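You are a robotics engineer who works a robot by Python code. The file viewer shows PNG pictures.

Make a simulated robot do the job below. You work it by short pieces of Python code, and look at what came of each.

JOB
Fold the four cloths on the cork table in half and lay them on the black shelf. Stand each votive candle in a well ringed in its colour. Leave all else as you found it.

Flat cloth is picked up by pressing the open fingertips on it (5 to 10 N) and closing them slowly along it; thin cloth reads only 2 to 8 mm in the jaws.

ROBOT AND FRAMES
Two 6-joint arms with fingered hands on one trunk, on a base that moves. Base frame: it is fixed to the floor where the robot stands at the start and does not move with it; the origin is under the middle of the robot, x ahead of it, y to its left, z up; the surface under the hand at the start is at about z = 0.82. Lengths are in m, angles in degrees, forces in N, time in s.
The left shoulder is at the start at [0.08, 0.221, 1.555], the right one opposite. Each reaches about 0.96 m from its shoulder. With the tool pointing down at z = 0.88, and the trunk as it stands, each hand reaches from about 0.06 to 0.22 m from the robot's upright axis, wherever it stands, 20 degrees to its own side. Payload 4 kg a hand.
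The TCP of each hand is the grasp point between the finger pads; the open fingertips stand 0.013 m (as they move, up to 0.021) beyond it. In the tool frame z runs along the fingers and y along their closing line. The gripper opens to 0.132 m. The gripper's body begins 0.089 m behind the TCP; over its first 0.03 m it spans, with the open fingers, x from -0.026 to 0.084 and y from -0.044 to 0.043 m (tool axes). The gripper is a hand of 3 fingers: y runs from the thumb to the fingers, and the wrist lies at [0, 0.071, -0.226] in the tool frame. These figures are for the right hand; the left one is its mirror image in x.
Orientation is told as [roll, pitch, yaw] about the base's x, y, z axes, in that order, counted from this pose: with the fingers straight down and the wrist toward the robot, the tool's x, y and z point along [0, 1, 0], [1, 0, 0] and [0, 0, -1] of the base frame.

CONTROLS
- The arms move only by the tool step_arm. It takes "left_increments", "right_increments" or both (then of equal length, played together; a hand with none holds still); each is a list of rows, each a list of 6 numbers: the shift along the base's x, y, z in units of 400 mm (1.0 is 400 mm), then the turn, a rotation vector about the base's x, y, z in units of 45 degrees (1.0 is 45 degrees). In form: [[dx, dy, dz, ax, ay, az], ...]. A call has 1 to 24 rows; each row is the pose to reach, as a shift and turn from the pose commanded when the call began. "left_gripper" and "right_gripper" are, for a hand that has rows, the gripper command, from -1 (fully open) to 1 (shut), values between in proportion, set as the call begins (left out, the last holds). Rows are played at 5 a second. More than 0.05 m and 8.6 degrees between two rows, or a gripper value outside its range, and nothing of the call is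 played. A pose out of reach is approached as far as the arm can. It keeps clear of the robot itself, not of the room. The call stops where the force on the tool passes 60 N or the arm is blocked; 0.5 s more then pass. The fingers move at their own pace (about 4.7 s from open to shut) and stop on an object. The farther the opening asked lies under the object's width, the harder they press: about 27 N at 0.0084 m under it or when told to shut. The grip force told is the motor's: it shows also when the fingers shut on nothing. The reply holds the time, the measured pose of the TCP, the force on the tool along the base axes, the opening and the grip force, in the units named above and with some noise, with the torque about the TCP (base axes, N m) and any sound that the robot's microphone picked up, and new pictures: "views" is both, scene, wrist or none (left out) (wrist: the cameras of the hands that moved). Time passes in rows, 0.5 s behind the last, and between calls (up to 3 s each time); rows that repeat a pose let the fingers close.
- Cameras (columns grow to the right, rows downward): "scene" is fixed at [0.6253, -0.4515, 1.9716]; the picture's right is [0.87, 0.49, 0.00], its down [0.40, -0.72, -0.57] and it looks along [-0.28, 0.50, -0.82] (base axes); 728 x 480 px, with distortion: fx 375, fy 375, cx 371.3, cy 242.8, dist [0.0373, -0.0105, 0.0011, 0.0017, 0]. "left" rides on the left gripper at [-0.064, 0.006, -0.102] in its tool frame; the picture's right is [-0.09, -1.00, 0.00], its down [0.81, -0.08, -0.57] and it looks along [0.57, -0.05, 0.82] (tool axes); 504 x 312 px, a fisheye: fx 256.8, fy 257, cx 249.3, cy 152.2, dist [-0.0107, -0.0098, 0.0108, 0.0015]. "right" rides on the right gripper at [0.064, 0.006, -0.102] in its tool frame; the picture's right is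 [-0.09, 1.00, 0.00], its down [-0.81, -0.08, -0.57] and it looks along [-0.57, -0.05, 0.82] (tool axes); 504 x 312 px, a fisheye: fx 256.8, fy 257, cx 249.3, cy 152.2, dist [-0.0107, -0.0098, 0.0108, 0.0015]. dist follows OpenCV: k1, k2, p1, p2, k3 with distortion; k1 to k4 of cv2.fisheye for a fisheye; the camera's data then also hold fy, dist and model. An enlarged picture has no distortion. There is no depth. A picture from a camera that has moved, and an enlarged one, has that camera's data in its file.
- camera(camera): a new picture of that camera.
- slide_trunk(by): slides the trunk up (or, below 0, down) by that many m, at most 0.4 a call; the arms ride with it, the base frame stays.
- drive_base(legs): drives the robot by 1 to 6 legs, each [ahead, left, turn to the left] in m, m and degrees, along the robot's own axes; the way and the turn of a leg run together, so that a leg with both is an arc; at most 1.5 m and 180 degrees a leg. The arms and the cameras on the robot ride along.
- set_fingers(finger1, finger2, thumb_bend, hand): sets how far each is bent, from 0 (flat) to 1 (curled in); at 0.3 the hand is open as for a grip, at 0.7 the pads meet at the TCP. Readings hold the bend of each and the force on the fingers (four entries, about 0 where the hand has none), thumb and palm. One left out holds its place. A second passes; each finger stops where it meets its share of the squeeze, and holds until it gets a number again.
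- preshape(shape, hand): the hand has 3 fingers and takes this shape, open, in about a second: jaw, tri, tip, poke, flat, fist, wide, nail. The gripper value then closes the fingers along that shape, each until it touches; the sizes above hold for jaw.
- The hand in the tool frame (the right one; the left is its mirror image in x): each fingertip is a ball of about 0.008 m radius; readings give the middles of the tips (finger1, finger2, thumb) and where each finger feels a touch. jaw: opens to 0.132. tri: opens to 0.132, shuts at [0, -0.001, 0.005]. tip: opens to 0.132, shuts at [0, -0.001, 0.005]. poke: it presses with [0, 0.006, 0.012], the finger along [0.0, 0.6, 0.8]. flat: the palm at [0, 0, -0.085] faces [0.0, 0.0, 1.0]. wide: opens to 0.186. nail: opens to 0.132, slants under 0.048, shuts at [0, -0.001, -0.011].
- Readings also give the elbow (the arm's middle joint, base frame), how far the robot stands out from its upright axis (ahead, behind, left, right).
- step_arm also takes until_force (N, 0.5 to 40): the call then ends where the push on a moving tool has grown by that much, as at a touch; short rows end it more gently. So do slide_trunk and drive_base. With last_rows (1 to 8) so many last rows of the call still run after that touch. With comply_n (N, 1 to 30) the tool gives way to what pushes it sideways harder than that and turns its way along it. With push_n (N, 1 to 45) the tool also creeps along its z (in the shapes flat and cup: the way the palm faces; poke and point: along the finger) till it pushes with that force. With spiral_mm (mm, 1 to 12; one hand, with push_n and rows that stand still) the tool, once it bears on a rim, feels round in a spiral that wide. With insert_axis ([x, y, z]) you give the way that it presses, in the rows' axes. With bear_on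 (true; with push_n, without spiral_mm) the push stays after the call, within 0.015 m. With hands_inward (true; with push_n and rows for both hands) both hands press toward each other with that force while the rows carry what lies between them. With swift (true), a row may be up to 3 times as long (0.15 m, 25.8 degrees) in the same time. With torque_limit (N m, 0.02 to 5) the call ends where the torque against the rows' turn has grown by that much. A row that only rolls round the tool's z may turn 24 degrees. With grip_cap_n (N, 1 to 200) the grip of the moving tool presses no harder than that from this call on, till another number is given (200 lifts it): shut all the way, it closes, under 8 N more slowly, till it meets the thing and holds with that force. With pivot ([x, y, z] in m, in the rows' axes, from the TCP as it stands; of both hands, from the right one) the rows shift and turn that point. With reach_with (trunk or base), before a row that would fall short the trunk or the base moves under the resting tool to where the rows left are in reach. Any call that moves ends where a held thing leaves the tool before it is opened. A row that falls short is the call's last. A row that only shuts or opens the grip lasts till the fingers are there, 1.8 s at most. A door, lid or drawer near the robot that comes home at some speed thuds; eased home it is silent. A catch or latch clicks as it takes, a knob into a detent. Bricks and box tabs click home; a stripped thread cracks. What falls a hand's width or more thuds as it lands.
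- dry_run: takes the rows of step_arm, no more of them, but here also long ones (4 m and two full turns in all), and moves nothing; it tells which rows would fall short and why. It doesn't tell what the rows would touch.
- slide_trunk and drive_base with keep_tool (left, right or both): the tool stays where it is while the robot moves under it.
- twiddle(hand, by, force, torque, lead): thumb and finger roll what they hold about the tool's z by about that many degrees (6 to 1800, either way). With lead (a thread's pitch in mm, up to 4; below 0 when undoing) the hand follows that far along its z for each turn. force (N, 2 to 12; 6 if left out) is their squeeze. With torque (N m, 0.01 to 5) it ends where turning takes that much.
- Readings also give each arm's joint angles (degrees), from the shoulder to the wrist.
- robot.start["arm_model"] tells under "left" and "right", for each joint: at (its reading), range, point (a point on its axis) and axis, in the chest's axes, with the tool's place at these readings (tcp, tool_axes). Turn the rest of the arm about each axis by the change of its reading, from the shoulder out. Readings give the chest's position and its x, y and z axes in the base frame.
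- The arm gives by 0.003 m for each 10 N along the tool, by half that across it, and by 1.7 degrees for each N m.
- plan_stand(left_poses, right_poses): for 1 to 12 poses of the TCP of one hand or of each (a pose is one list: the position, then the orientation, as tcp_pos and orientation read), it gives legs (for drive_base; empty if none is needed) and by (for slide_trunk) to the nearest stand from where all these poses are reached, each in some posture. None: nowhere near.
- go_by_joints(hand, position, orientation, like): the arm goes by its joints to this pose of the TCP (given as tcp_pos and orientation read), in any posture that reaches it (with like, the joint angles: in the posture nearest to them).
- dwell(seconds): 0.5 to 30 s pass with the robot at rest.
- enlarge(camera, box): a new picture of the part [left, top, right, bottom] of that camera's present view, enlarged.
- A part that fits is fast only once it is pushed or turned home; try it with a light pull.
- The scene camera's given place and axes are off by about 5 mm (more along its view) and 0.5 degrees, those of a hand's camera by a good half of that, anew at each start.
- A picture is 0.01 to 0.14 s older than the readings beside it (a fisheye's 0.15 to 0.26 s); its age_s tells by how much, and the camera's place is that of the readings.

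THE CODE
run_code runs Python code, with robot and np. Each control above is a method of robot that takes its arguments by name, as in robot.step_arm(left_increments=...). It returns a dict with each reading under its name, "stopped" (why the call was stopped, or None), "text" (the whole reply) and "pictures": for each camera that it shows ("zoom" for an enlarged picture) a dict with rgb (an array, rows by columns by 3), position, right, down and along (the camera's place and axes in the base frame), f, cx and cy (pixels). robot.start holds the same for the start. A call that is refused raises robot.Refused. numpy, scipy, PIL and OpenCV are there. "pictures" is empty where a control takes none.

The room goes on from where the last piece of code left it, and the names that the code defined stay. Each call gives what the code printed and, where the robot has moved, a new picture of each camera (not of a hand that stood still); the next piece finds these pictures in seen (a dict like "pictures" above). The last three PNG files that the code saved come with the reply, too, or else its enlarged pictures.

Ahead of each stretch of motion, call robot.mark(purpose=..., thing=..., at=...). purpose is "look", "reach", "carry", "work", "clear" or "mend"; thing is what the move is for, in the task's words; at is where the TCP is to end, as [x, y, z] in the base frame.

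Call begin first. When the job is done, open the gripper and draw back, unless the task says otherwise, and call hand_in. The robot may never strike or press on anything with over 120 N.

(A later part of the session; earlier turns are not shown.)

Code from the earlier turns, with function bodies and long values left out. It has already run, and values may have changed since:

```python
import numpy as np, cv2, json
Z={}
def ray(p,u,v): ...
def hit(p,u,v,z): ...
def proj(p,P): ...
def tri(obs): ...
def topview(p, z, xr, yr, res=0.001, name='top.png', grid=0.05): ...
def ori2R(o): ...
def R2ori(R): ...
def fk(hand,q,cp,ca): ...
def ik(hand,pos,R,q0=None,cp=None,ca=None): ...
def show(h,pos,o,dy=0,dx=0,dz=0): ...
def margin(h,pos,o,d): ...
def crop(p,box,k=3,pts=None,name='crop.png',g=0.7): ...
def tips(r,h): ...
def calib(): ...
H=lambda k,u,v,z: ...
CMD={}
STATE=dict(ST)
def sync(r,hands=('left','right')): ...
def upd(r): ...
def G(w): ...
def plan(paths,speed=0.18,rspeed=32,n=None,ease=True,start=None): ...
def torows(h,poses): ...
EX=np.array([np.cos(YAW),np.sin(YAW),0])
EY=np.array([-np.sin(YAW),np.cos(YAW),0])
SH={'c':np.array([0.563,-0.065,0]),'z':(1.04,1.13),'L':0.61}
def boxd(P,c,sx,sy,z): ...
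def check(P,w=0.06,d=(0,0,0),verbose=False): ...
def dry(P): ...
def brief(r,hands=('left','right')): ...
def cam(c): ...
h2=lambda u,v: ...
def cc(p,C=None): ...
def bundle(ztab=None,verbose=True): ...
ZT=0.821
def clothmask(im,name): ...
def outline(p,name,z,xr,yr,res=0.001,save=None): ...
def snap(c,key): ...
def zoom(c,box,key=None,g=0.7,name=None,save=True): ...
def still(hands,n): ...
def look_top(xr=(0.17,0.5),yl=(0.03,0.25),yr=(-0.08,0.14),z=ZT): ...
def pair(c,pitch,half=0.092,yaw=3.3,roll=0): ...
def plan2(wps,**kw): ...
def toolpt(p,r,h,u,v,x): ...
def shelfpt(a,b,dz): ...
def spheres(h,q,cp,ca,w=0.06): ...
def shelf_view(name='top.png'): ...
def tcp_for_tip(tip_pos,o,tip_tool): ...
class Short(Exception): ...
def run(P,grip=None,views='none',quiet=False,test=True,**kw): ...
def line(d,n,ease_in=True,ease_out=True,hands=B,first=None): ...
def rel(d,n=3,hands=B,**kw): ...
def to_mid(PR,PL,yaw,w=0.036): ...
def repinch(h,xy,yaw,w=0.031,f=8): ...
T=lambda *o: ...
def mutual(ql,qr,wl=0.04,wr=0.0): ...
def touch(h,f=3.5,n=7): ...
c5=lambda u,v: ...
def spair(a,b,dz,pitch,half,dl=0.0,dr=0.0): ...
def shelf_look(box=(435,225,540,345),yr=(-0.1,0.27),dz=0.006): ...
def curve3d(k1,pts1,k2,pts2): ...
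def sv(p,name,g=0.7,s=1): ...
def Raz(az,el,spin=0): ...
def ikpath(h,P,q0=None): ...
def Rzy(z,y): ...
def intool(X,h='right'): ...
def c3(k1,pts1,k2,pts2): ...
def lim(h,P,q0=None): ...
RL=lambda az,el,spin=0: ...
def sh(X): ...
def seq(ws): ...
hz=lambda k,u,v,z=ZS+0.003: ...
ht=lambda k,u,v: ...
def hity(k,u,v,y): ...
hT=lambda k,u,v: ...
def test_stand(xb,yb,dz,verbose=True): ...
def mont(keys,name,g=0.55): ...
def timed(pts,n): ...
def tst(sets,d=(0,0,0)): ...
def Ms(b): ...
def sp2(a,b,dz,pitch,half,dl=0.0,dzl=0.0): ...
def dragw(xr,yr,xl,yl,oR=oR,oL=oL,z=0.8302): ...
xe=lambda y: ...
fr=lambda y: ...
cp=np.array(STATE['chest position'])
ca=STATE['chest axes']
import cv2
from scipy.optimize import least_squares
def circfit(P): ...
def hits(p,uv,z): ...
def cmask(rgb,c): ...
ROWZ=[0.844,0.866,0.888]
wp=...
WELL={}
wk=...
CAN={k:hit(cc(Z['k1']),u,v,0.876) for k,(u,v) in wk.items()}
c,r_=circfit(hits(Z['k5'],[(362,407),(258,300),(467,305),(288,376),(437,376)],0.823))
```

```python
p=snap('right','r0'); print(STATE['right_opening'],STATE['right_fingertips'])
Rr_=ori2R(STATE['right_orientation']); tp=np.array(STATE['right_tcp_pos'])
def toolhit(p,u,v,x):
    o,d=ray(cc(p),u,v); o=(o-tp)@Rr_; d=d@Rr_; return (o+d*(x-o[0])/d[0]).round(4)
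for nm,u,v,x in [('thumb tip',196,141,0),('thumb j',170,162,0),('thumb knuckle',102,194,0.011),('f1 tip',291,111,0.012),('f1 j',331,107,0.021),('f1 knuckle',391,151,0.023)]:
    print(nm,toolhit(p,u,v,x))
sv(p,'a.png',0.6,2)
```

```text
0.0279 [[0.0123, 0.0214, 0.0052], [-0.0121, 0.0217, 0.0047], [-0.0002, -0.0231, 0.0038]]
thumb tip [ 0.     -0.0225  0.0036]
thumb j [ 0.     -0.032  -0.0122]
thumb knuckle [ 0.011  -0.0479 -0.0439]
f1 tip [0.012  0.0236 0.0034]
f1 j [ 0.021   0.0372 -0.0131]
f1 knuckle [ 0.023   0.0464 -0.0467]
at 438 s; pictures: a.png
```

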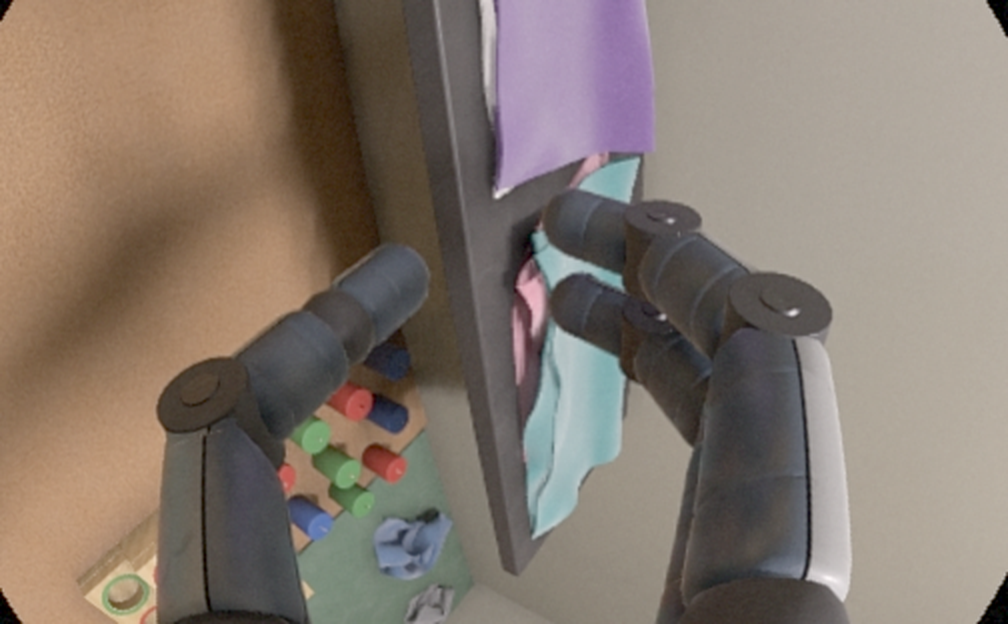

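```python
for k in CAN: CAN[k]=np.r_[CAN[k][:2]+[-0.0003,0.0007],0.868]
def handsph(w):
    d=(w-0.028)/2; S=[]
    for xs,pts in (((0,),[(-0.023-d,0.004,0.008),(-0.032-0.83*d,-0.012,0.009),(-0.048-0.55*d,-0.044,0.011),(-0.035,-0.095,0.013)]),((0.012,-0.012),[(0.0215+d,0.005,0.008),(0.037+0.83*d,-0.013,0.009),(0.046+0.55*d,-0.047,0.011),(0.035,-0.095,0.012)])):
        pts=np.array(pts)
        for x in xs:
            for i in range(3):
                for f in np.linspace(0,1,5): q=pts[i]*(1-f)+pts[i+1]*f; S.append((x,q[0],q[1],q[2]))
    S+=[(0,0.005,-0.125,0.048),(0.064,0.006,-0.11,0.024),(-0.05,0,-0.13,0.024)]
    return np.array(S)
def cyld(C,c,top,r=0.019):
    dr=np.hypot(C[:,0]-c[0],C[:,1]-c[1])-r; dz=C[:,2]-top
    d=np.where((dr<0)&(dz<0),np.maximum(dr,dz),np.hypot(np.maximum(dr,0),np.maximum(dz,0)))
    dw=np.hypot(dr+r,np.maximum(dz-0.008,0))-0.001
    return np.minimum(d,dw)
HO=np.array([0.3778,-0.1517,0])
def holderd(C):
    a=(C-HO)@EX; b=(C-HO)@EY; out=np.full(len(C),9.)
    for i in range(3):
        q=np.c_[np.abs(a-(i-1)*0.0623)-0.0312,np.abs(b)-0.095,C[:,2]-ROWZ[i]]
        out=np.minimum(out,np.linalg.norm(np.maximum(q,0),axis=1)+np.minimum(q.max(1),0))
    return out
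def clear(p,R,w,others):
    S=handsph(w); C=p+S[:,:3]@R.T; r=S[:,3]
    d={'holder':(holderd(C)-r).min(),'wall':((np.array([0.7655,-0.06,0])-C)@EX-r).min(),'table':(C[:,2]-r-ZT).min()}
    d['cand']=min([(cyld(C,o,o[2])-r).min() for o in others]+[9])
    return d
def grasp(top,o,dep=0.0045):
    R=ori2R(o); hi=max((R@[0.012,0.025,0.005])[2],(R@[-0.012,0.025,0.005])[2],(R@[0,-0.027,0.004])[2])
    c=R@[0,0.0012,0.0045]
    return np.array([top[0]-c[0],top[1]-c[1],top[2]-dep-hi]),R
def armclear(p,R,d,q0=(0,20,0,70,-40,-80,90)):
    q,e,ea=ik('right',p,R,q0,cp+d,ca); t,Rt,pts,ax=fk('right',q,cp+d,ca); S=spheres('right',q,cp+d,ca,0.046)
    return q,e,min(boxd(c,SH['c'],0.21,SH['L'],SH['z'])-r_ for c,r_,nm in S),min((np.array([0.7655,-0.06,0])-c)@EX-r_ for c,r_,nm in S)
ORDER=[('b2',(0,0)),('r1',(0,1)),('g1',(0,2)),('g2',(1,0)),('b3',(1,1)),('r2',(1,2)),('r3',(2,0)),('g3',(2,1)),('b1',(2,2))]
DS=np.array([0.24,-0.235,0])
for t in (15,22):
    left=dict(CAN); placed=[]
    print('t',t)
    for k,wl in ORDER:
        top=left.pop(k); s=k
        for yaw in (-110,-87,-65):
            p,R=grasp(top,[t,0,yaw]); d=clear(p,R,0.046,list(left.values())); q,e,cs,cw=armclear(p,R,DS)
            s+=' | %d c%.3f sh%.3f w%.3f e%.3f'%(yaw,min(d.values()),cs,min(cw,d['wall']),e)
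        wt=WELL[wl][1]+[0,0,0.032]; p,R=grasp(wt,[t,0,-87]); d=clear(p,R,0.043,placed); placed.append(wt); q,e,cs,cw=armclear(p,R,DS)
        print(s,'|| place h%.3f c%.3f'%(d['holder'],d['cand']),q.round(0),round(e,3))
```

```text
t 15
b2 | -110 c0.013 sh0.095 w0.187 e0.000 | -87 c0.024 sh0.107 w0.182 e0.000 | -65 c0.014 sh0.111 w0.183 e0.000 || place h0.012 c9.000 [ 21. -23.   0. 115.  41. -98.  65.] 0.0
r1 | -110 c0.005 sh0.060 w0.196 e0.000 | -87 c0.020 sh0.053 w0.191 e0.000 | -65 c0.016 sh0.038 w0.192 e0.000 || place h0.012 c0.001 [  6. -26.   0. 117.  41. -87.  76.] 0.0
g1 | -110 c0.019 sh0.007 w0.138 e0.000 | -87 c0.013 sh-0.005 w0.133 e0.000 | -65 c0.009 sh-0.010 w0.134 e0.000 || place h0.011 c0.000 [-11. -26.   0. 117.  39. -76.  89.] 0.0
g2 | -110 c-0.000 sh0.033 w0.123 e0.000 | -87 c-0.001 sh0.052 w0.118 e0.000 | -65 c-0.006 sh0.066 w0.119 e0.000 || place h0.012 c0.033 [ 16. -14.   0. 112.  42. -98.  73.] 0.0
b3 | -110 c0.008 sh0.016 w0.031 e0.000 | -87 c0.003 sh0.043 w0.027 e0.000 | -65 c0.010 sh0.058 w0.027 e0.004 || place h0.012 c0.001 [  4. -16.   0. 114.  41. -90.  82.] 0.0
r2 | -110 c0.028 sh-0.051 w0.076 e0.000 | -87 c0.028 sh-0.023 w0.071 e0.000 | -65 c0.027 sh-0.007 w0.072 e0.000 || place h0.012 c0.001 [ -9. -16.   0. 114.  38. -82.  92.] 0.0
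r3 | -110 c0.018 sh0.085 w0.060 e0.000 | -87 c0.028 sh0.111 w0.055 e0.000 | -65 c0.028 sh0.125 w0.056 e0.000 || place h0.013 c0.032 [ 13.  -5.   0. 107.  42. -99.  78.] 0.0
g3 | -110 c0.028 sh0.091 w0.124 e0.000 | -87 c0.028 sh0.113 w0.119 e0.000 | -65 c0.028 sh0.126 w0.120 e0.000 || place h0.013 c0.001 [  2.  -6.   0. 109.  41. -93.  86.] 0.0
b1 | -110 c0.008 sh-0.055 w0.008 e0.000 | -87 c0.004 sh-0.028 w0.004 e0.004 | -65 c0.004 sh-0.015 w0.004 e0.014 || place h0.013 c0.001 [ -8.  -6.   0. 109.  39. -86.  94.] 0.0
t 22
b2 | -110 c0.007 sh0.105 w0.201 e0.000 | -87 c0.022 sh0.122 w0.198 e0.000 | -65 c0.014 sh0.130 w0.197 e0.000 || place h0.011 c9.000 [ 24. -27.   0. 116.  44. -93.  57.] 0.0
r1 | -110 c-0.000 sh0.081 w0.210 e0.000 | -87 c0.014 sh0.080 w0.207 e0.000 | -65 c0.011 sh0.066 w0.206 e0.000 || place h0.011 c-0.000 [  7. -30.   0. 118.  43. -80.  68.] 0.0
g1 | -110 c0.021 sh0.034 w0.152 e0.000 | -87 c0.013 sh0.020 w0.149 e0.000 | -65 c0.008 sh0.013 w0.148 e0.000 || place h0.011 c-0.001 [-12. -30.   0. 118.  40. -67.  83.] 0.0
g2 | -110 c0.000 sh0.040 w0.137 e0.000 | -87 c-0.002 sh0.062 w0.134 e0.000 | -65 c-0.008 sh0.079 w0.133 e0.000 || place h0.011 c0.032 [ 18. -18.   0. 114.  44. -93.  66.] 0.0
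b3 | -110 c0.007 sh0.004 w0.046 e0.000 | -87 c0.000 sh0.044 w0.043 e0.000 | -65 c0.008 sh0.071 w0.042 e0.000 || place h0.011 c-0.000 [  4. -21.   0. 116.  42. -83.  75.] 0.0
r2 | -110 c0.026 sh-0.030 w0.090 e0.000 | -87 c0.026 sh-0.023 w0.087 e0.000 | -65 c0.026 sh0.004 w0.086 e0.000 || place h0.011 c-0.000 [-10. -21.   0. 116.  39. -74.  86.] 0.0
r3 | -110 c0.016 sh0.074 w0.074 e0.000 | -87 c0.026 sh0.113 w0.071 e0.000 | -65 c0.026 sh0.135 w0.070 e0.000 || place h0.011 c0.032 [ 14.  -9.   0. 109.  44. -94.  72.] 0.0
g3 | -110 c0.026 sh0.091 w0.138 e0.000 | -87 c0.026 sh0.119 w0.135 e0.000 | -65 c0.026 sh0.138 w0.134 e0.000 || place h0.011 c-0.000 [  3. -11.   0. 111.  42. -86.  80.] 0.0
b1 | -110 c0.023 sh-0.054 w0.023 e0.000 | -87 c0.019 sh-0.028 w0.019 e0.000 | -65 c0.019 sh-0.002 w0.019 e0.005 || place h0.011 c-0.000 [ -9. -11.   0. 111.  38. -79.  88.] 0.0
at 438 s; pictures: none, as the robot has not moved
```

```python
import itertools,time
t0=time.time()
DS=np.array([0.25,-0.235,0])
TS=[(6,0),(12,0),(20,0),(28,0),(20,6),(28,6),(34,0)]; YP=(-125,-110,-95,-87,-75,-60,-45,-30)
PK={}
for k in CAN:
    for ts in TS:
        for yaw in YP:
            p,R=grasp(CAN[k],[ts[0],ts[1],yaw]); S=handsph(0.046); C=p+S[:,:3]@R.T; r_=S[:,3]
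            q,e,cs,cw=armclear(p,R,DS)
            q2,e2,cs2,cw2=armclear(p+[0,0,0.03],R,DS,q)
            base=min((holderd(C)-r_).min(),cs-0.008,cs2-0.002,cw-0.006,0.02-10*e,(114-abs(q[5]))/300)
            PK[k,ts,yaw]=(base,{o:(cyld(C,CAN[o],0.868)-r_).min() for o in CAN if o!=k})
PL={}
for wl in WELL:
    for ts in TS:
        best=None
        for yaw in (-100,-93,-87,-80,-73):
            wt=WELL[wl][1]+[0,0,0.032]; p,R=grasp(wt,[ts[0],ts[1],yaw])
            oth=[WELL[o][1]+[0,0,0.032] for o in WELL if o!=wl and not (o[0]==wl[0] and o[1]>wl[1])]
            d=clear(p,R,0.042,oth); v=min(d['holder'],d['cand'])
            if best is None or v>best[0]: best=(v,yaw)
        PL[wl,ts]=best
for wl in [(1,0),(1,1),(0,1),(2,2)]: print(wl,[(ts,round(PL[wl,ts][0],4),PL[wl,ts][1]) for ts in TS])
for k in CAN: print(k,sorted([(round(min(PK[k,ts,y][0],min(PK[k,ts,y][1].values())),4),ts,y) for ts in TS for y in YP])[::-1][:4],'| alone',sorted([(round(PK[k,ts,y][0],4),ts,y) for ts in TS for y in YP])[::-1][:2])
print(time.time()-t0)
```

```text
(1, 0) [((6, 0), np.float64(0.0162), -100), ((12, 0), np.float64(0.0145), -100), ((20, 0), np.float64(0.0113), -100), ((28, 0), np.float64(0.0082), -100), ((20, 6), np.float64(0.0087), -100), ((28, 6), np.float64(0.0072), -100), ((34, 0), np.float64(0.0061), -100)]
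(1, 1) [((6, 0), np.float64(0.0022), -87), ((12, 0), np.float64(0.0014), -87), ((20, 0), np.float64(0.0008), -93), ((28, 0), np.float64(0.0005), -100), ((20, 6), np.float64(-0.0024), -87), ((28, 6), np.float64(-0.0021), -100), ((34, 0), np.float64(0.0005), -100)]
(0, 1) [((6, 0), np.float64(0.0022), -87), ((12, 0), np.float64(0.0014), -87), ((20, 0), np.float64(0.0008), -93), ((28, 0), np.float64(0.0005), -100), ((20, 6), np.float64(-0.0023), -87), ((28, 6), np.float64(-0.0021), -100), ((34, 0), np.float64(0.0005), -100)]
(2, 2) [((6, 0), np.float64(0.0021), -87), ((12, 0), np.float64(0.0013), -87), ((20, 0), np.float64(0.0008), -93), ((28, 0), np.float64(0.0005), -100), ((20, 6), np.float64(-0.0023), -87), ((28, 6), np.float64(-0.0021), -100), ((34, 0), np.float64(0.0005), -100)]
r1 [(np.float64(0.02), (20, 6), -75), (np.float64(0.02), (20, 0), -75), (np.float64(0.02), (12, 0), -75), (np.float64(0.02), (12, 0), -87)] | alone [(np.float64(0.02), (20, 6), -75), (np.float64(0.02), (20, 0), -75)]
g1 [(np.float64(0.0135), (34, 0), -87), (np.float64(0.0133), (28, 0), -87), (np.float64(0.0132), (28, 0), -95), (np.float64(0.0128), (28, 6), -95)] | alone [(np.float64(0.02), (34, 0), -30), (np.float64(0.02), (34, 0), -45)]
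r2 [(np.float64(0.0114), (28, 0), -60), (np.float64(0.0113), (34, 0), -60), (np.float64(0.0113), (28, 6), -75), (np.float64(0.0107), (34, 0), -110)] | alone [(np.float64(0.02), (34, 0), -30), (np.float64(0.02), (34, 0), -45)]
b1 [(np.float64(0.0047), (28, 0), -60), (np.float64(0.0016), (34, 0), -60), (np.float64(0.0001), (20, 6), -75), (np.float64(-0.0031), (28, 6), -75)] | alone [(np.float64(0.02), (34, 0), -60), (np.float64(0.0113), (28, 6), -75)]
b2 [(np.float64(0.02), (20, 6), -87), (np.float64(0.02), (20, 0), -87), (np.float64(0.02), (12, 0), -87), (np.float64(0.02), (12, 0), -95)] | alone [(np.float64(0.02), (28, 6), -75), (np.float64(0.02), (20, 6), -60)]
g2 [(np.float64(0.0097), (12, 0), -30), (np.float64(0.0097), (6, 0), -30), (np.float64(0.0094), (20, 0), -30), (np.float64(0.0084), (20, 6), -30)] | alone [(np.float64(0.02), (34, 0), -45), (np.float64(0.02), (34, 0), -60)]
b3 [(np.float64(0.0116), (34, 0), -45), (np.float64(0.0113), (20, 0), -60), (np.float64(0.0088), (12, 0), -110), (np.float64(0.0082), (6, 0), -125)] | alone [(np.float64(0.02), (34, 0), -60), (np.float64(0.02), (34, 0), -75)]
g3 [(np.float64(0.0117), (6, 0), -125), (np.float64(0.01), (12, 0), -125), (np.float64(0.0098), (28, 6), -60), (np.float64(0.0098), (20, 6), -125)] | alone [(np.float64(0.02), (34, 0), -45), (np.float64(0.02), (34, 0), -60)]
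r3 [(np.float64(0.02), (28, 6), -60), (np.float64(0.02), (28, 6), -75), (np.float64(0.02), (28, 0), -75), (np.float64(0.02), (20, 6), -60)] | alone [(np.float64(0.02), (34, 0), -45), (np.float64(0.02), (34, 0), -60)]
15.34402084350586
at 438 s; pictures: none, as the robot has not moved
```

```python
hovR=np.array([0.52,-0.105,0.975]); o1=[24,0,-87]
P=plan({'right':[([0.39,0.19,1.10],[8,-36,-32]),(hovR-DS,o1)],'left':[([0.33,0.47,1.14],[0,-56,3]),([0.13,0.50,1.06],[0,-55,0])]},speed=0.2,rspeed=34)
Ql=lim('left',P); Qr=lim('right',P); check(P,0.046); print(len(Ql),min(mutual(a,b,0.03,0.046) for a,b in zip(Ql,Qr)))
print(robot.dry_run(**{h+'_increments':torows(h,p[:24]) for h,p in P.items()})['text'])
```

```text
left err 0.0008 elbow 96.0 143.0 q5 -115.0 -99.0 q4 -2.0 2.0 maxstep 6.0 end [  8. -30.   0. 143.   2. -99.  -8.]
right err 0.0088 elbow 87.0 109.0 q5 -115.0 -87.0 q4 -4.0 39.0 maxstep 7.0 end [ -4.   1.   0. 109.  39. -87.  89.]
right 17 rows; err 0.0091 4.0 wristmargin 0.0 {'shelf': (0.07, 0.0, 'thumb'), 'box': (0.289, 7.0, 'thumb'), 'wall': (0.236, 0.0, 'fing')} q end [ -4.   0.   0. 109.  40. -87.  89.]
left 17 rows; err 0.0009 0.6 wristmargin 0.0 {'shelf': (0.064, 0.0, 'thumb'), 'box': (0.137, 9.0, 'thumb'), 'wall': (0.23, 0.0, 'fing')} q end [  8. -31.   0. 144.   2. -99.  -8.]
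17 (0.043, 'cam', 'cam')
left hand would fall short: row 3, 4, 5, 6, 7, 8, 9, 15, 16, 17 (row 3: joint 5 at its end (1 is at the shoulder); short by 0.032 m and 0.0 degrees; the last pose is in reach with the trunk moved by 0.05 m; with reach_with the robot looks for a place from which the rows are in reach)
right hand would fall short: row 3, 4, 5, 6, 7, 8, 9, 10, 11 (row 3: joint 5 at its end (1 is at the shoulder); short by 0.019 m and 5.0 degrees; another posture of the arm reaches the last pose; with reach_with the robot looks for a place from which the rows are in reach)
left fingertips at the last pose, as now bent (base frame): [[0.148, 0.487, 1.076], [0.148, 0.511, 1.076], [0.121, 0.499, 1.039]]
right fingertips at the last pose, as now bent (base frame): [[0.286, 0.107, 0.975], [0.264, 0.106, 0.966], [0.272, 0.151, 0.971]]
at 438 s; pictures: scene
```

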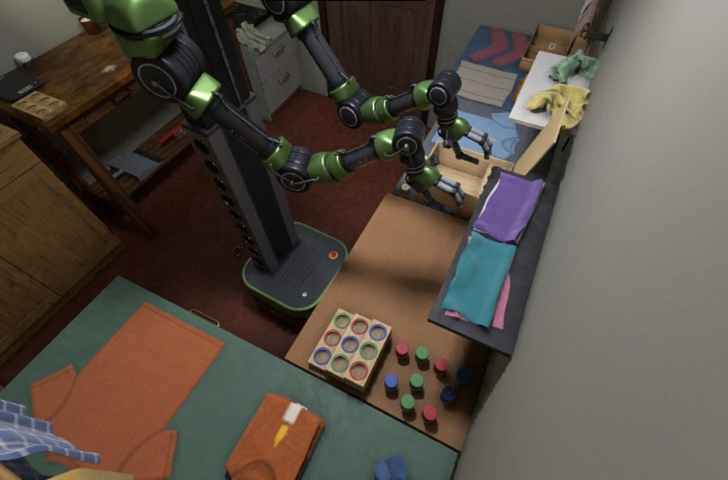

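```python
P=plan({'right':[([0.40,0.195,1.10],[14,-46,-30]),([0.33,0.16,1.03],[22,-22,-62]),(hovR-DS,o1)],'left':[([0.37,0.465,1.125],[0,-60,3]),([0.26,0.48,1.07],[0,-58,2]),([0.15,0.49,1.02],[0,-55,0])]},speed=0.2,rspeed=34)
Ql=lim('left',P); Qr=lim('right',P); check(P,0.046); print(len(Ql),min(mutual(a,b,0.03,0.046) for a,b in zip(Ql,Qr)))
robot.mark(purpose='reach',thing='green votive candle',at=[0.577,-0.069,0.862])
r=run(P,grip={'right':G(0.047)})
r=robot.drive_base(legs=[[0.25,-0.235,0]]); upd(r); sync(r); print(r['stopped'],r['robot x, y, heading'],r['left_tcp_pos'],r['right_tcp_pos'])
cp=np.array(STATE['chest position']); ca=STATE['chest axes']
p=snap('right','m0'); sv(p,'a.png',0.7,2); zoom('scene',[360,280,460,370],'m1',g=0.7)
print(proj(cc(Z['m1']),tips(r,'right')).round(0))
```

```text
left err 0.0 elbow 96.0 136.0 q5 -109.0 -93.0 q4 -2.0 1.0 maxstep 6.0 end [  4. -29.   0. 136.   1. -93.  -5.]
right err 0.0 elbow 88.0 109.0 q5 -110.0 -87.0 q4 -4.0 39.0 maxstep 7.0 end [ -4.   1.   0. 109.  39. -87.  89.]
right 17 rows; err 0.0000 0.0 wristmargin 4.5 {'shelf': (0.071, 0.0, 'fing'), 'box': (0.285, 8.0, 'thumb'), 'wall': (0.238, 0.0, 'fing')} q end [ -4.   0.   0. 109.  40. -87.  89.]
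left 17 rows; err 0.0000 0.0 wristmargin 6.2 {'shelf': (0.064, 0.0, 'thumb'), 'box': (0.09, 10.0, 'thumb'), 'wall': (0.231, 0.0, 'fing')} q end [  4. -29.   0. 136.   1. -93.  -5.]
17 (0.044, 'cam', 'cam')
t 442.8 stopped None
  right [0.2721, 0.1285, 0.9751] [24.3, 0.1, -87.0] F [-0.8, -1.0, 0.5] w 0.0467 gf 0.2 ff [0.0, 0.0, 0.0, 0.0, 0.1, 0.0] | cmd [0.27  0.13  0.975]
  left [0.1512, 0.4894, 1.0206] [0.3, -55.1, -0.3] F [-0.7, 1.0, -1.1] w 0.0281 gf 0.1 ff [0.0, 0.0, 0.0, 0.1, 0.0, 0.0] | cmd [0.15 0.49 1.02]
None [0.0071, 0.0215, -0.3] [0.4004, 0.2513, 1.0199] [0.5194, -0.1094, 0.9735]
[[314. 399.]
 [273. 384.]
 [345. 283.]]
at 446 s; pictures: scene, right, left, a.png, m1.png
```

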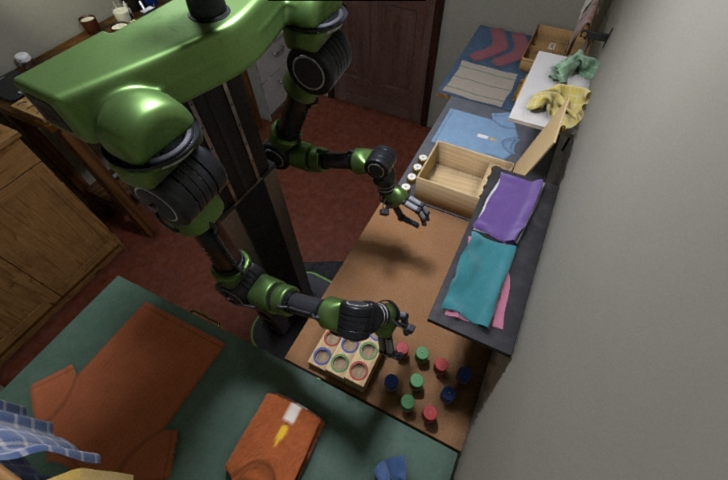

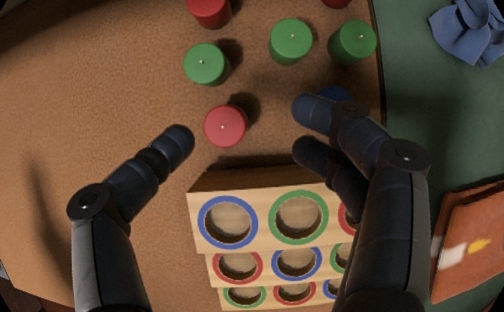

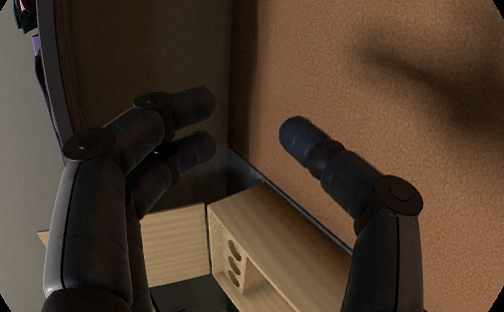

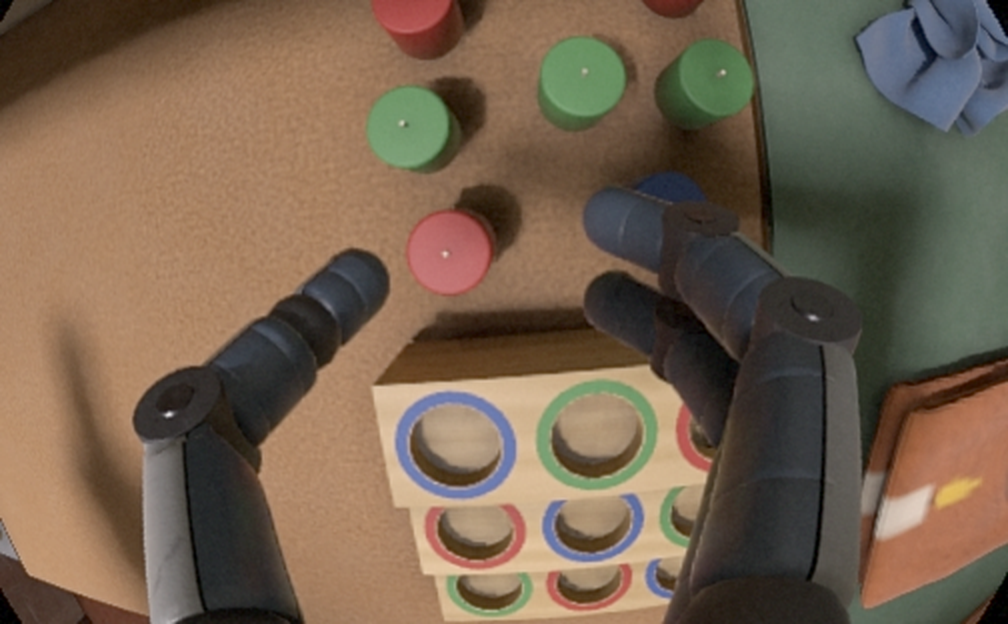

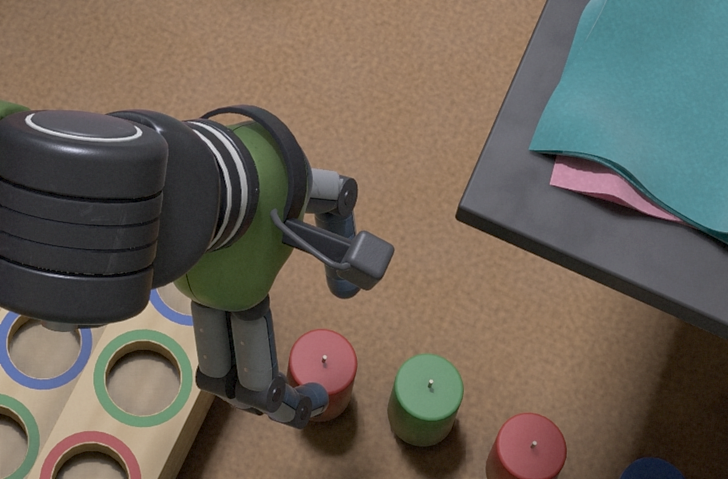

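```python
def boxat(X,half,cam='right'):
    p=snap(cam,'tmp'); u,v=proj(cc(p),X)[0]; return [u-half,v-half,u+half,v+half]
def clipbox(b): 
    b=[max(0,b[0]),max(0,b[1]),min(504,b[2]),min(312,b[3])]; return b
def plane_img(p,c,z,half=0.04,res=0.0002):
    n=int(2*half/res); g=(np.arange(n)-n/2+0.5)*res; X,Y=np.meshgrid(c[0]+g,c[1]+g,indexing='ij')
    uv=proj(cc(p),np.c_[X.ravel(),Y.ravel(),np.full(X.size,z)]).astype(np.float32)
    return cv2.remap(p['rgb'],uv[:,0].reshape(n,n),uv[:,1].reshape(n,n),cv2.INTER_LINEAR,borderValue=(128,128,128)),g
def chroma(im,c):
    f=im.astype(float)+6; s=f.sum(2); r,g,b=f[...,0]/s,f[...,1]/s,f[...,2]/s
    return {'r':(r-g)-1.2*(g-b),'g':g-r,'b':b-(r+g)/2}[c]
def ring(p,c0,z,col,rad=0.0265,sign=-1,tol=0.005,minpts=12):
    im,g=plane_img(p,c0,z); ch=cv2.GaussianBlur(chroma(im,col),(0,0),1.2); c=np.zeros(2)
    for it,tl in enumerate((tol,0.002,0.0012)):
        an=np.radians(np.arange(0,360,4)); rs=np.arange(rad-tl,rad+tl,0.0001)
        px=c[0]+np.outer(np.cos(an),rs); py=c[1]+np.outer(np.sin(an),rs)
        v=cv2.remap(ch.astype(np.float32),((py-g[0])/0.0002).astype(np.float32),((px-g[0])/0.0002).astype(np.float32),cv2.INTER_LINEAR)
        d=sign*np.gradient(v,axis=1); j=d.argmax(1); st=d.max(1); ok=st>0.45*np.percentile(st,85)
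        Pp=np.c_[px[np.arange(len(an)),j],py[np.arange(len(an)),j]][ok]
        s=least_squares(lambda x:np.hypot(*(Pp-x[:2]).T)-x[2] if it==2 else np.r_[np.hypot(*(Pp-x[:2]).T)-rad,x[2]-rad],np.r_[c,rad],loss='cauchy',f_scale=0.0003); c=s.x[:2]
    res=np.abs(np.hypot(*(Pp-c).T)-s.x[2]); return np.array(c0[:2])+c,s.x[2],int((res<0.0005).sum())
def see(X,half=45,key='zz'):
    return zoom('right',clipbox(boxat(X,half)),key,save=False)
for wl in [(2,2),(2,1),(1,2),(1,1),(0,2),(0,1)]:
    col,X=WELL[wl]; p=see(X); c,r_,n=ring(p,X,X[2],col); print(wl,(c-X[:2]).round(4),round(r_,4),n)
def wick(p,X):
    im,g=plane_img(p,X,X[2]+0.008,half=0.009,res=0.0001); v=cv2.GaussianBlur(im.astype(float).min(2),(0,0),3); m=v>v.max()-0.3*(v.max()-np.median(v))
    i,j=np.nonzero(m); return np.array([X[0]+g[i].mean(),X[1]+g[j].mean()]),int(m.sum())
for k in ('r1','g1','g2','g3'):
    p=see(CAN[k],35); c,n=wick(p,CAN[k]); print(k,(c-CAN[k][:2]).round(4),n)
```

```text
(2, 2) [-0.0042  0.0002] 0.0273 60
(2, 1) [-0.0042 -0.0007] 0.0273 62
(1, 2) [-0.0057  0.0002] 0.0273 61
(1, 1) [-0.0058 -0.0007] 0.0273 60
(0, 2) [-0.0073  0.0006] 0.0273 60
(0, 1) [-0.0069 -0.0006] 0.0273 58
r1 [-0.0022 -0.0003] 184
g1 [-0.0021 -0.0004] 189
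g2 [-0.0021 -0.0006] 200
g3 [-0.0021 -0.0015] 227
at 446 s; pictures: 761_zoom.png, 763_zoom.png, 765_zoom.png
```

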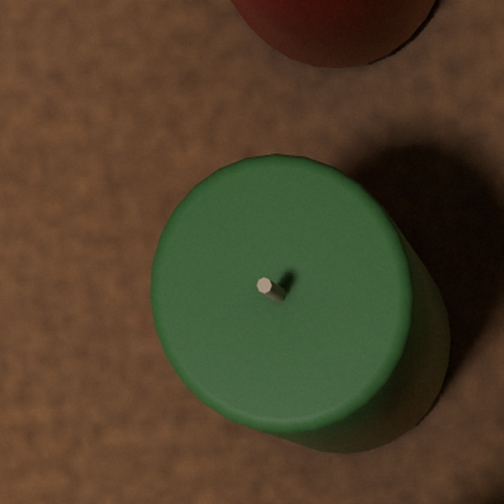

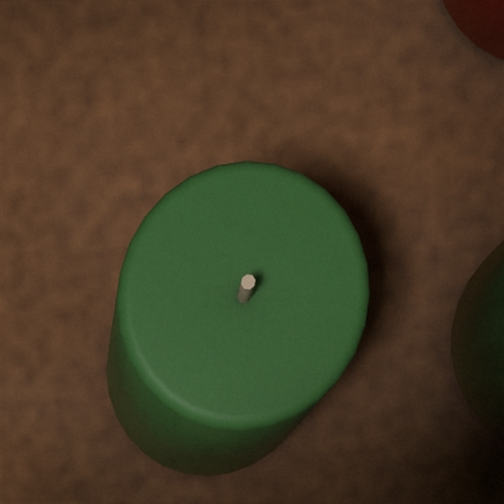

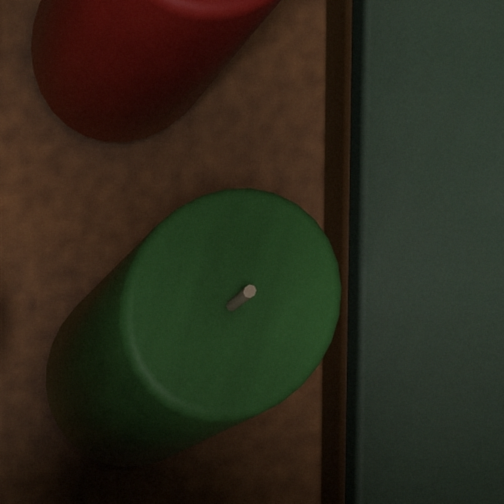

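```python
VIEW={}
def wickuv(p,X):
    c,n=wick(p,X); return proj(cc(p),np.r_[c,X[2]+0.008])[0]
for k in ('r1','g1','g2'):
    p=see(CAN[k],35,key='w_'+k+'_0'); VIEW.setdefault(k,[]).append((p,*wickuv(p,CAN[k])))
RV={}
for wl in [(2,2),(2,1),(1,2),(1,1)]:
    col,X=WELL[wl]; p=see(X); c,r_,n=ring(p,X,X[2],col); RV.setdefault(wl,[]).append((p,*proj(cc(p),np.r_[c,X[2]])[0]))
top=CAN['g1']+[-0.0015,-0.0004,0]; pg,Rg=grasp(top,o1)
P=plan({'right':[(pg+[-0.012,-0.008,0.06],o1),(pg+[0,0,0.028],o1)]},speed=0.12); check(P,0.046)
r=run(P)
for k in ('r1','g1','g2'):
    p=see(CAN[k],45,key='w_'+k+'_1'); VIEW[k].append((p,*wickuv(p,CAN[k]))); print(k,wick(p,CAN[k])[0]-CAN[k][:2],tri([(cc(a),u,v) for a,u,v in VIEW[k]]))
p=snap('right','m0'); sv(p,'a.png',0.7,2); zoom('scene',[380,300,470,390],'m1',g=0.7)
print(proj(cc(Z['m1']),tips(r,'right')).round(0))
```

```text
right 7 rows; err 0.0000 0.0 wristmargin 28.4 {'shelf': (0.009, 1.0, 'cam'), 'box': (0.509, 6.0, 'thumb'), 'wall': (0.156, 6.0, 'cam')} q end [-10.   5.   0.  92.  38. -73.  85.]
t 448.8 stopped None
  right [0.5707, -0.0664, 0.8931] [23.9, 0.1, -87.3] F [-0.6, -1.3, 0.4] w 0.0467 gf 0.0 ff [0.1, 0.0, 0.0, 0.1, 0.1, 0.0] | cmd [ 0.573  -0.0677  0.8912]
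r1 [-0.0024 -0.0002] (array([ 0.5169, -0.0851,  0.8763]), [0.00011391965209542187, 0.00011391965209540193])
g1 [-0.0072  0.0056] (array([ 0.5717, -0.0668,  0.8827]), [0.003770776416858201, 0.0037707764168581426])
g2 [-0.0009 -0.0012] (array([ 0.5943, -0.1476,  0.8759]), [0.0006333664994423826, 0.0006333664994420805])
[[347. 318.]
 [308. 304.]
 [372. 208.]]
at 449 s; pictures: scene, right, a.png, m1.png
```

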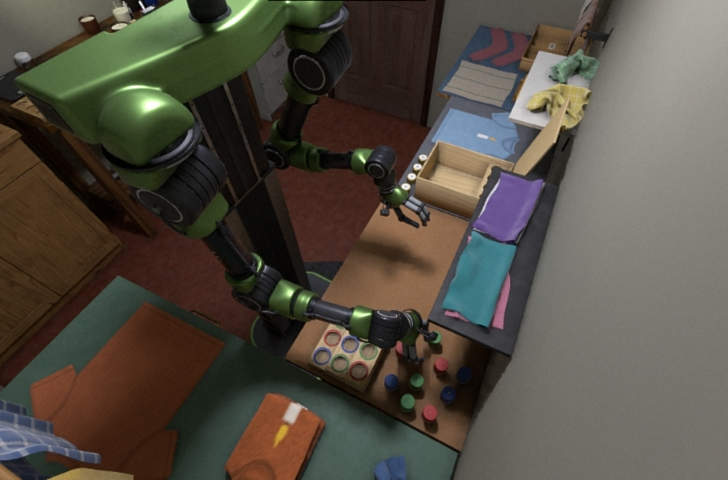

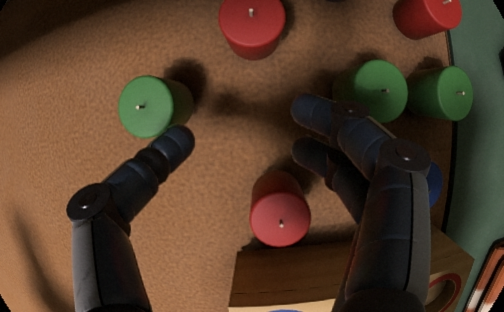

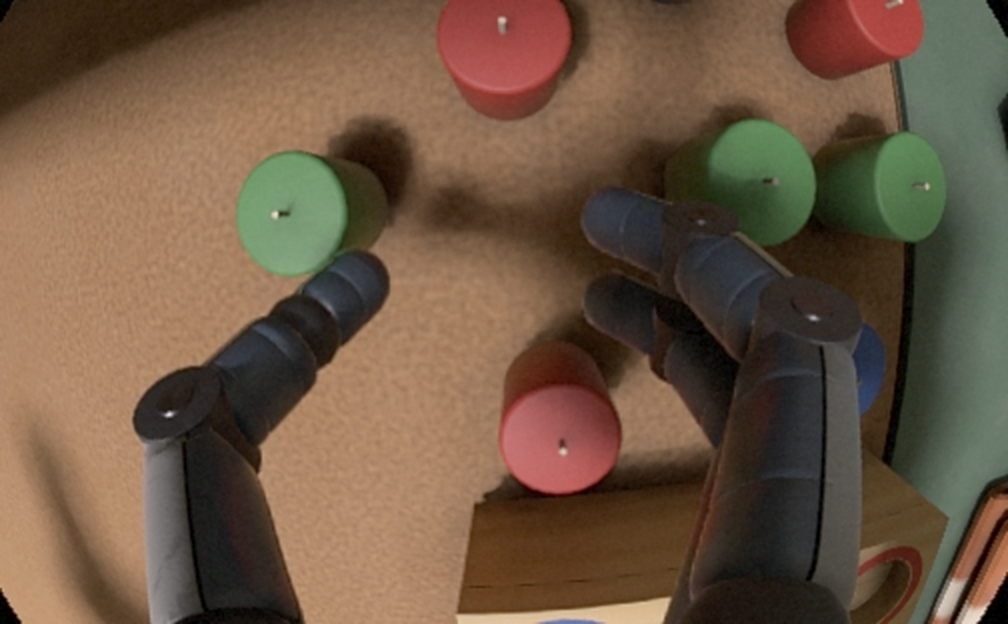

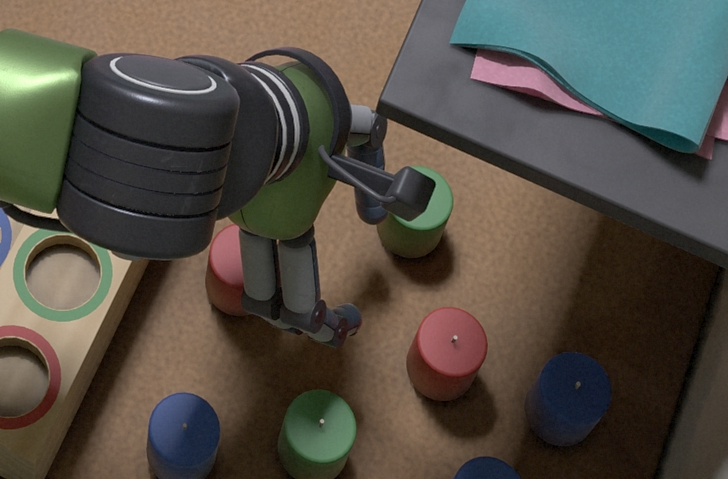

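```python
print(r['text'])
for p_,R_ in P['right']: print(p_.round(4),R2ori(R_).round(1))
print(np.round(torows('right',[(pg,Rg)]),4))
```

```text
time: 448.8
left_tcp_pos: [0.4015, 0.2507, 1.0199]
left_orientation: [0.1, -55.0, -0.1]
left_force: [-0.8, 0.3, -1.1]
left_wrist_torque: [-0.09, -0.13, -0.06]
left_opening: 0.0281
left_gripper_force: 0.0
left_shape: jaw
left_bend: [0.61, 0.62, 0.62]
left_finger forces: [0.1, 0.0, 0.0, 0.0, 0.0, 0.0]
left_fingertips: [[-0.0128, 0.0228, 0.0056], [0.0115, 0.0223, 0.0051], [0.0002, -0.0234, 0.0036]]
left_joint angles: [7.4, -34.2, 0.0, 141.1, 2.4, -91.6, -6.9]
left_elbow: [-0.089, 0.218, 1.143]
right_tcp_pos: [0.5707, -0.0664, 0.8931]
right_orientation: [23.9, 0.1, -87.3]
right_force: [-0.6, -1.3, 0.4]
right_wrist_torque: [0.16, -0.04, 0.07]
right_opening: 0.0467
right_gripper_force: 0.0
right_shape: jaw
right_bend: [0.56, 0.56, 0.56]
right_finger forces: [0.1, 0.0, 0.0, 0.1, 0.1, 0.0]
right_fingertips: [[0.012, 0.0311, 0.0049], [-0.0122, 0.0305, 0.0048], [0.0003, -0.0325, 0.0044]]
right_joint angles: [-10.2, 1.3, 0.0, 95.5, 38.5, -72.0, 84.3]
right_elbow: [0.134, -0.193, 1.101]
right joints allow a turn about the tool's z of: [70.0, -280.0]
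trunk travel left (down, up): [-0.727, 0.113]
robot x, y, heading: [0.0071, 0.0216, -0.3]
stands out: [0.6, 0.29, 0.29, 0.32]
chest position: [0.0219, 0.0078, 1.4756]
chest axes: [[1.0, -0.0021, -0.0094], [0.0022, 1.0, 0.0082], [0.0093, -0.0082, 0.9999]]
[ 0.5246 -0.105   0.9694] [ 24.    0.1 -87.3]
[ 0.5349 -0.0962  0.9598] [ 24.    0.1 -87.2]
[ 0.5471 -0.0862  0.9454] [ 24.    0.  -87.1]
[ 0.5575 -0.0782  0.9296] [ 24.   0. -87.]
[ 0.566  -0.0722  0.9122] [ 24.  -0. -87.]
[ 0.5709 -0.0689  0.8984] [ 24.  -0. -87.]
[ 0.573  -0.0677  0.8912] [ 24.  -0. -87.]
[[ 0.    0.   -0.07  0.    0.   -0.  ]]
at 449 s; pictures: none, as the robot has not moved
```

```python
Z['m0']['cam']='right'
g=hit(cc(Z['m0']),138,107,0.876); print(g)
CAN['g1']=np.r_[g[:2],0.868]; p=see(CAN['g1'],45); c,n=wick(p,CAN['g1']); print(c,n); CAN['g1']=np.r_[c,0.868]
ps=zoom('scene',[378,320,488,428],'k1',g=0.7)
for k in CAN:
    c,n=wick(ps,CAN[k]); print(k,(c-CAN[k][:2]).round(4),n)
ph=zoom('scene',[303,303,398,395],'k2b',g=0.8)
for wl in WELL:
    col,X=WELL[wl]; c,r_,n=ring(ph,X,X[2],col); print(wl,(c-X[:2]).round(4),round(r_,4),n)
sv(Z['w_g1_0'],'a.png')
```

```text
[ 0.5898 -0.005   0.876 ]
[ 0.5896 -0.0046] 187
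r1 [-0.0061 -0.0021] 8092
g1 [0.0076 0.0013] 4269
r2 [ 0.0005 -0.0005] 169
b1 [ 0.0003 -0.0006] 244
b2 [-0.0005 -0.0002] 214
g2 [-0.0001  0.    ] 155
b3 [ 0.0003 -0.0009] 357
g3 [-0.0001 -0.0004] 148
r3 [-0.0002 -0.0009] 167
(0, 0) [-0.0009  0.0001] 0.0268 85
(0, 1) [-0.0009  0.0001] 0.0267 85
(0, 2) [-0.0018  0.0015] 0.0279 20
(1, 0) [-0.0012 -0.    ] 0.0268 90
(1, 1) [-0.0008  0.0002] 0.0268 85
(1, 2) [0.002  0.0036] 0.0261 26
(2, 0) [-0.0008  0.0001] 0.0267 90
(2, 1) [-0.0007  0.0001] 0.0267 69
(2, 2) [ 0.0004 -0.0033] 0.0267 14
at 449 s; pictures: k1.png, k2b.png, a.png
```

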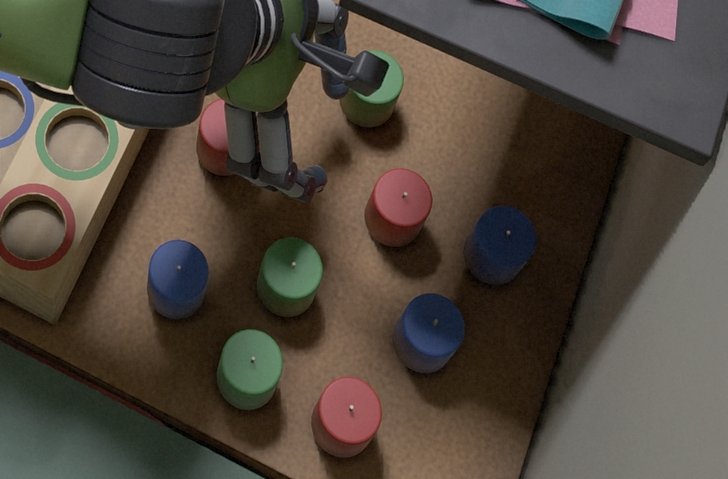

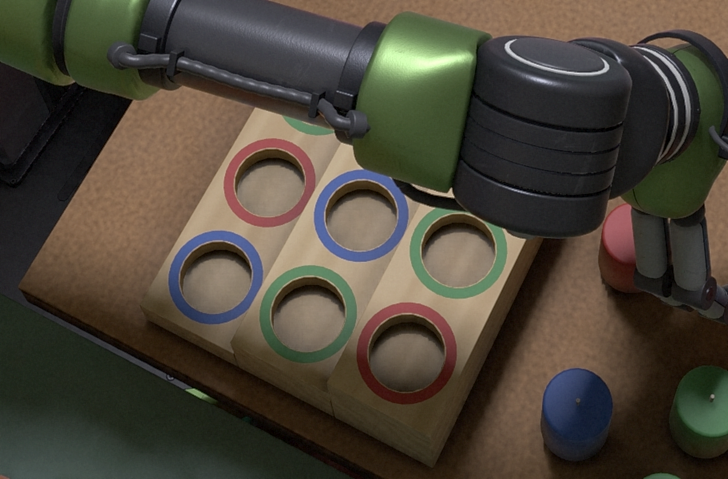

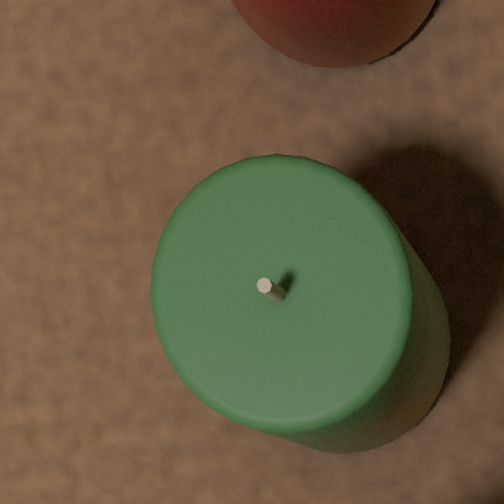

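```python
def clr(P,w=0.047):
    Q=np.array([x[0] for x in ikpath('right',P['right'])]); s=[];wl=[]
    for q in Q:
        S=spheres('right',q,cp,ca,w); s.append(min((round(boxd(c,SH['c'],0.21,SH['L'],SH['z'])-r_,3),nm) for c,r_,nm in S)); wl.append(min((np.array([0.7655,-0.06,0])-c)@EX-r_ for c,r_,nm in S))
    print('shelf',min(s),'wall',round(min(wl),3),'q5',np.abs(Q[:,5]).max().round(),'elbow',Q[:,3].min().round(),Q[:,3].max().round())
for t in (24,28,32):
    pg,Rg=grasp(CAN['g1'],[t,0,-87]); print(t); clr(plan({'right':[(pg+[0,0,0.035],Rg),(pg,Rg)]}))
```

```text
24
shelf (np.float64(-0.003), 'wrist') wall 0.137 q5 72.0 elbow 82.0 92.0
28
shelf (np.float64(0.013), 'wrist') wall 0.146 q5 71.0 elbow 83.0 92.0
32
shelf (np.float64(0.027), 'j7') wall 0.154 q5 70.0 elbow 84.0 92.0
at 449 s; pictures: none, as the robot has not moved
```

```python
o1=[31,0,-87]; pg,Rg=grasp(CAN['g1'],o1)
P=plan({'right':[([0.574,-0.04,0.900],[29,0,-87]),(pg+[0,0,0.033],o1)]},speed=0.1); clr(P)
robot.mark(purpose='reach',thing='green votive candle',at=pg.tolist())
r=run(P)
p=see(CAN['g1'],45); c,n=wick(p,CAN['g1']); print(c,n,c-CAN['g1'][:2])
p=snap('right','m0'); sv(p,'a.png',0.7,2)
```

```text
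shelf (np.float64(0.026), 'wrist') wall 0.153 q5 72.0 elbow 90.0 94.0
t 450.6 stopped None
  right [0.585, -0.002, 0.8962] [31.0, 0.2, -87.1] F [-1.7, -1.3, 0.6] w 0.0467 gf 0.1 ff [0.1, 0.0, 0.0, 0.0, 0.1, 0.0] | cmd [ 0.5872 -0.0035  0.8946]
[ 0.5897 -0.005 ] 175 [ 0.0001 -0.0004]
at 451 s; pictures: scene, right, a.png
```

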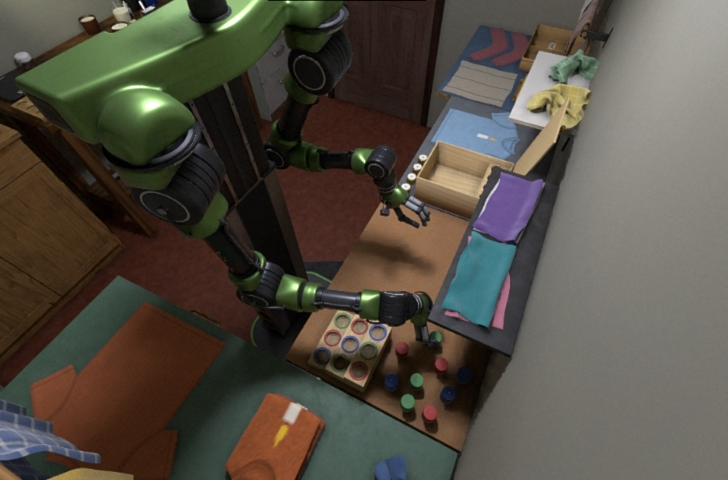

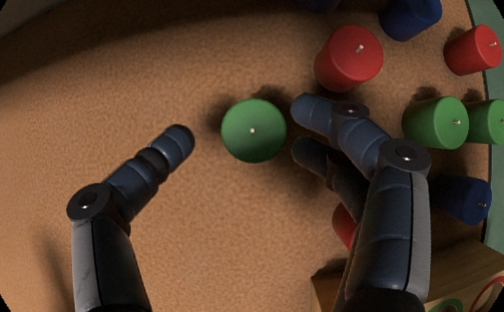

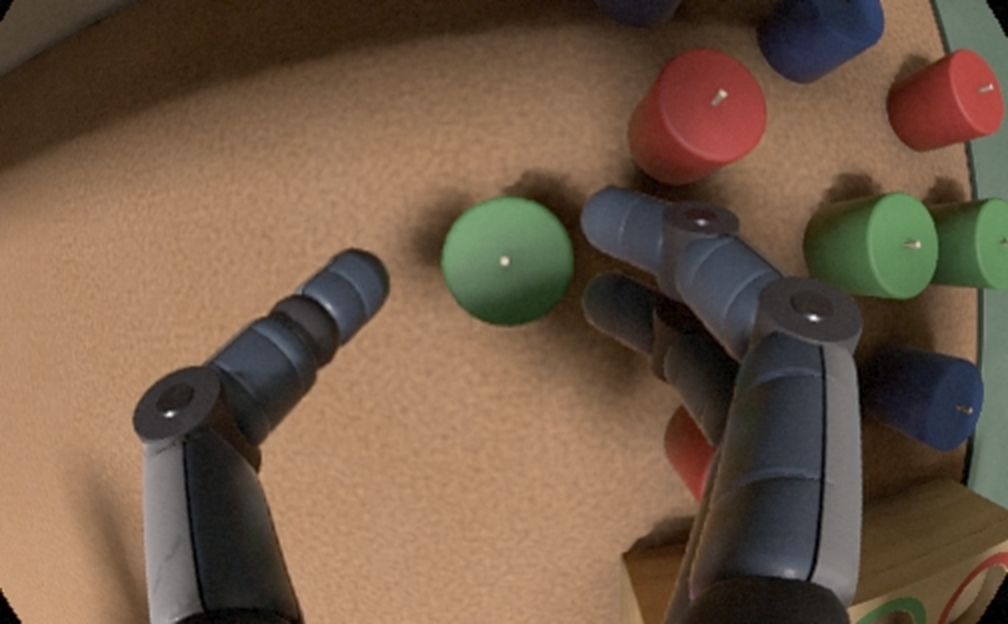

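```python
def resync():
    rr=[robot.camera(camera='right')['pictures']['right'] for _ in range(1)]
    CMD['right']=(np.array(STATE['right_tcp_pos'],float),CMD['right'][1])
CMD['right']=(np.array(STATE['right_tcp_pos'],float),CMD['right'][1])
top=np.r_[c,0.868]; pg,Rg=grasp(top,o1)
r=run(plan({'right':[(pg+[0,0,0.018],Rg),(pg,Rg)]},speed=0.07))
p=see(top,50); print('before',wick(p,top)[0]-top[:2])
robot.mark(purpose='work',thing='green votive candle: grip',at=pg.tolist())
r=run(still(['right'],1),grip=1,grip_cap_n=8); print(r['right_fingertips'],r['right_touch'] if 'right_touch' in r else None)
p=see(top,50,'zz'); print('after',wick(p,top)[0]-top[:2]); sv(p,'a.png')
```

```text
t 451.9 stopped None
  right [0.587, -0.004, 0.8619] [31.0, 0.2, -87.1] F [-1.4, -1.2, 0.7] w 0.0467 gf 0.1 ff [0.0, 0.1, 0.0, 0.0, 0.1, 0.0] | cmd [ 0.5873 -0.0039  0.8616]
before [-0.     -0.0008]
t 453.2 stopped None
  right [0.5871, -0.0039, 0.8618] [31.0, 0.2, -87.0] F [-1.2, -1.1, 0.9] w 0.0313 gf 7.7 ff [4.0, 3.6, 0.1, 0.0, 7.8, 0.0] | cmd [ 0.5873 -0.0039  0.8616]
[[0.0122, 0.0249, 0.0058], [-0.0117, 0.0241, 0.0053], [-0.0006, -0.0237, 0.0045]] [[0.0088, 0.0188, 0.004], [-0.0091, 0.0191, 0.0067], [0.0006, -0.0166, 0.0037]]
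after [0.     0.0005]
at 453 s; pictures: scene, right, a.png
```

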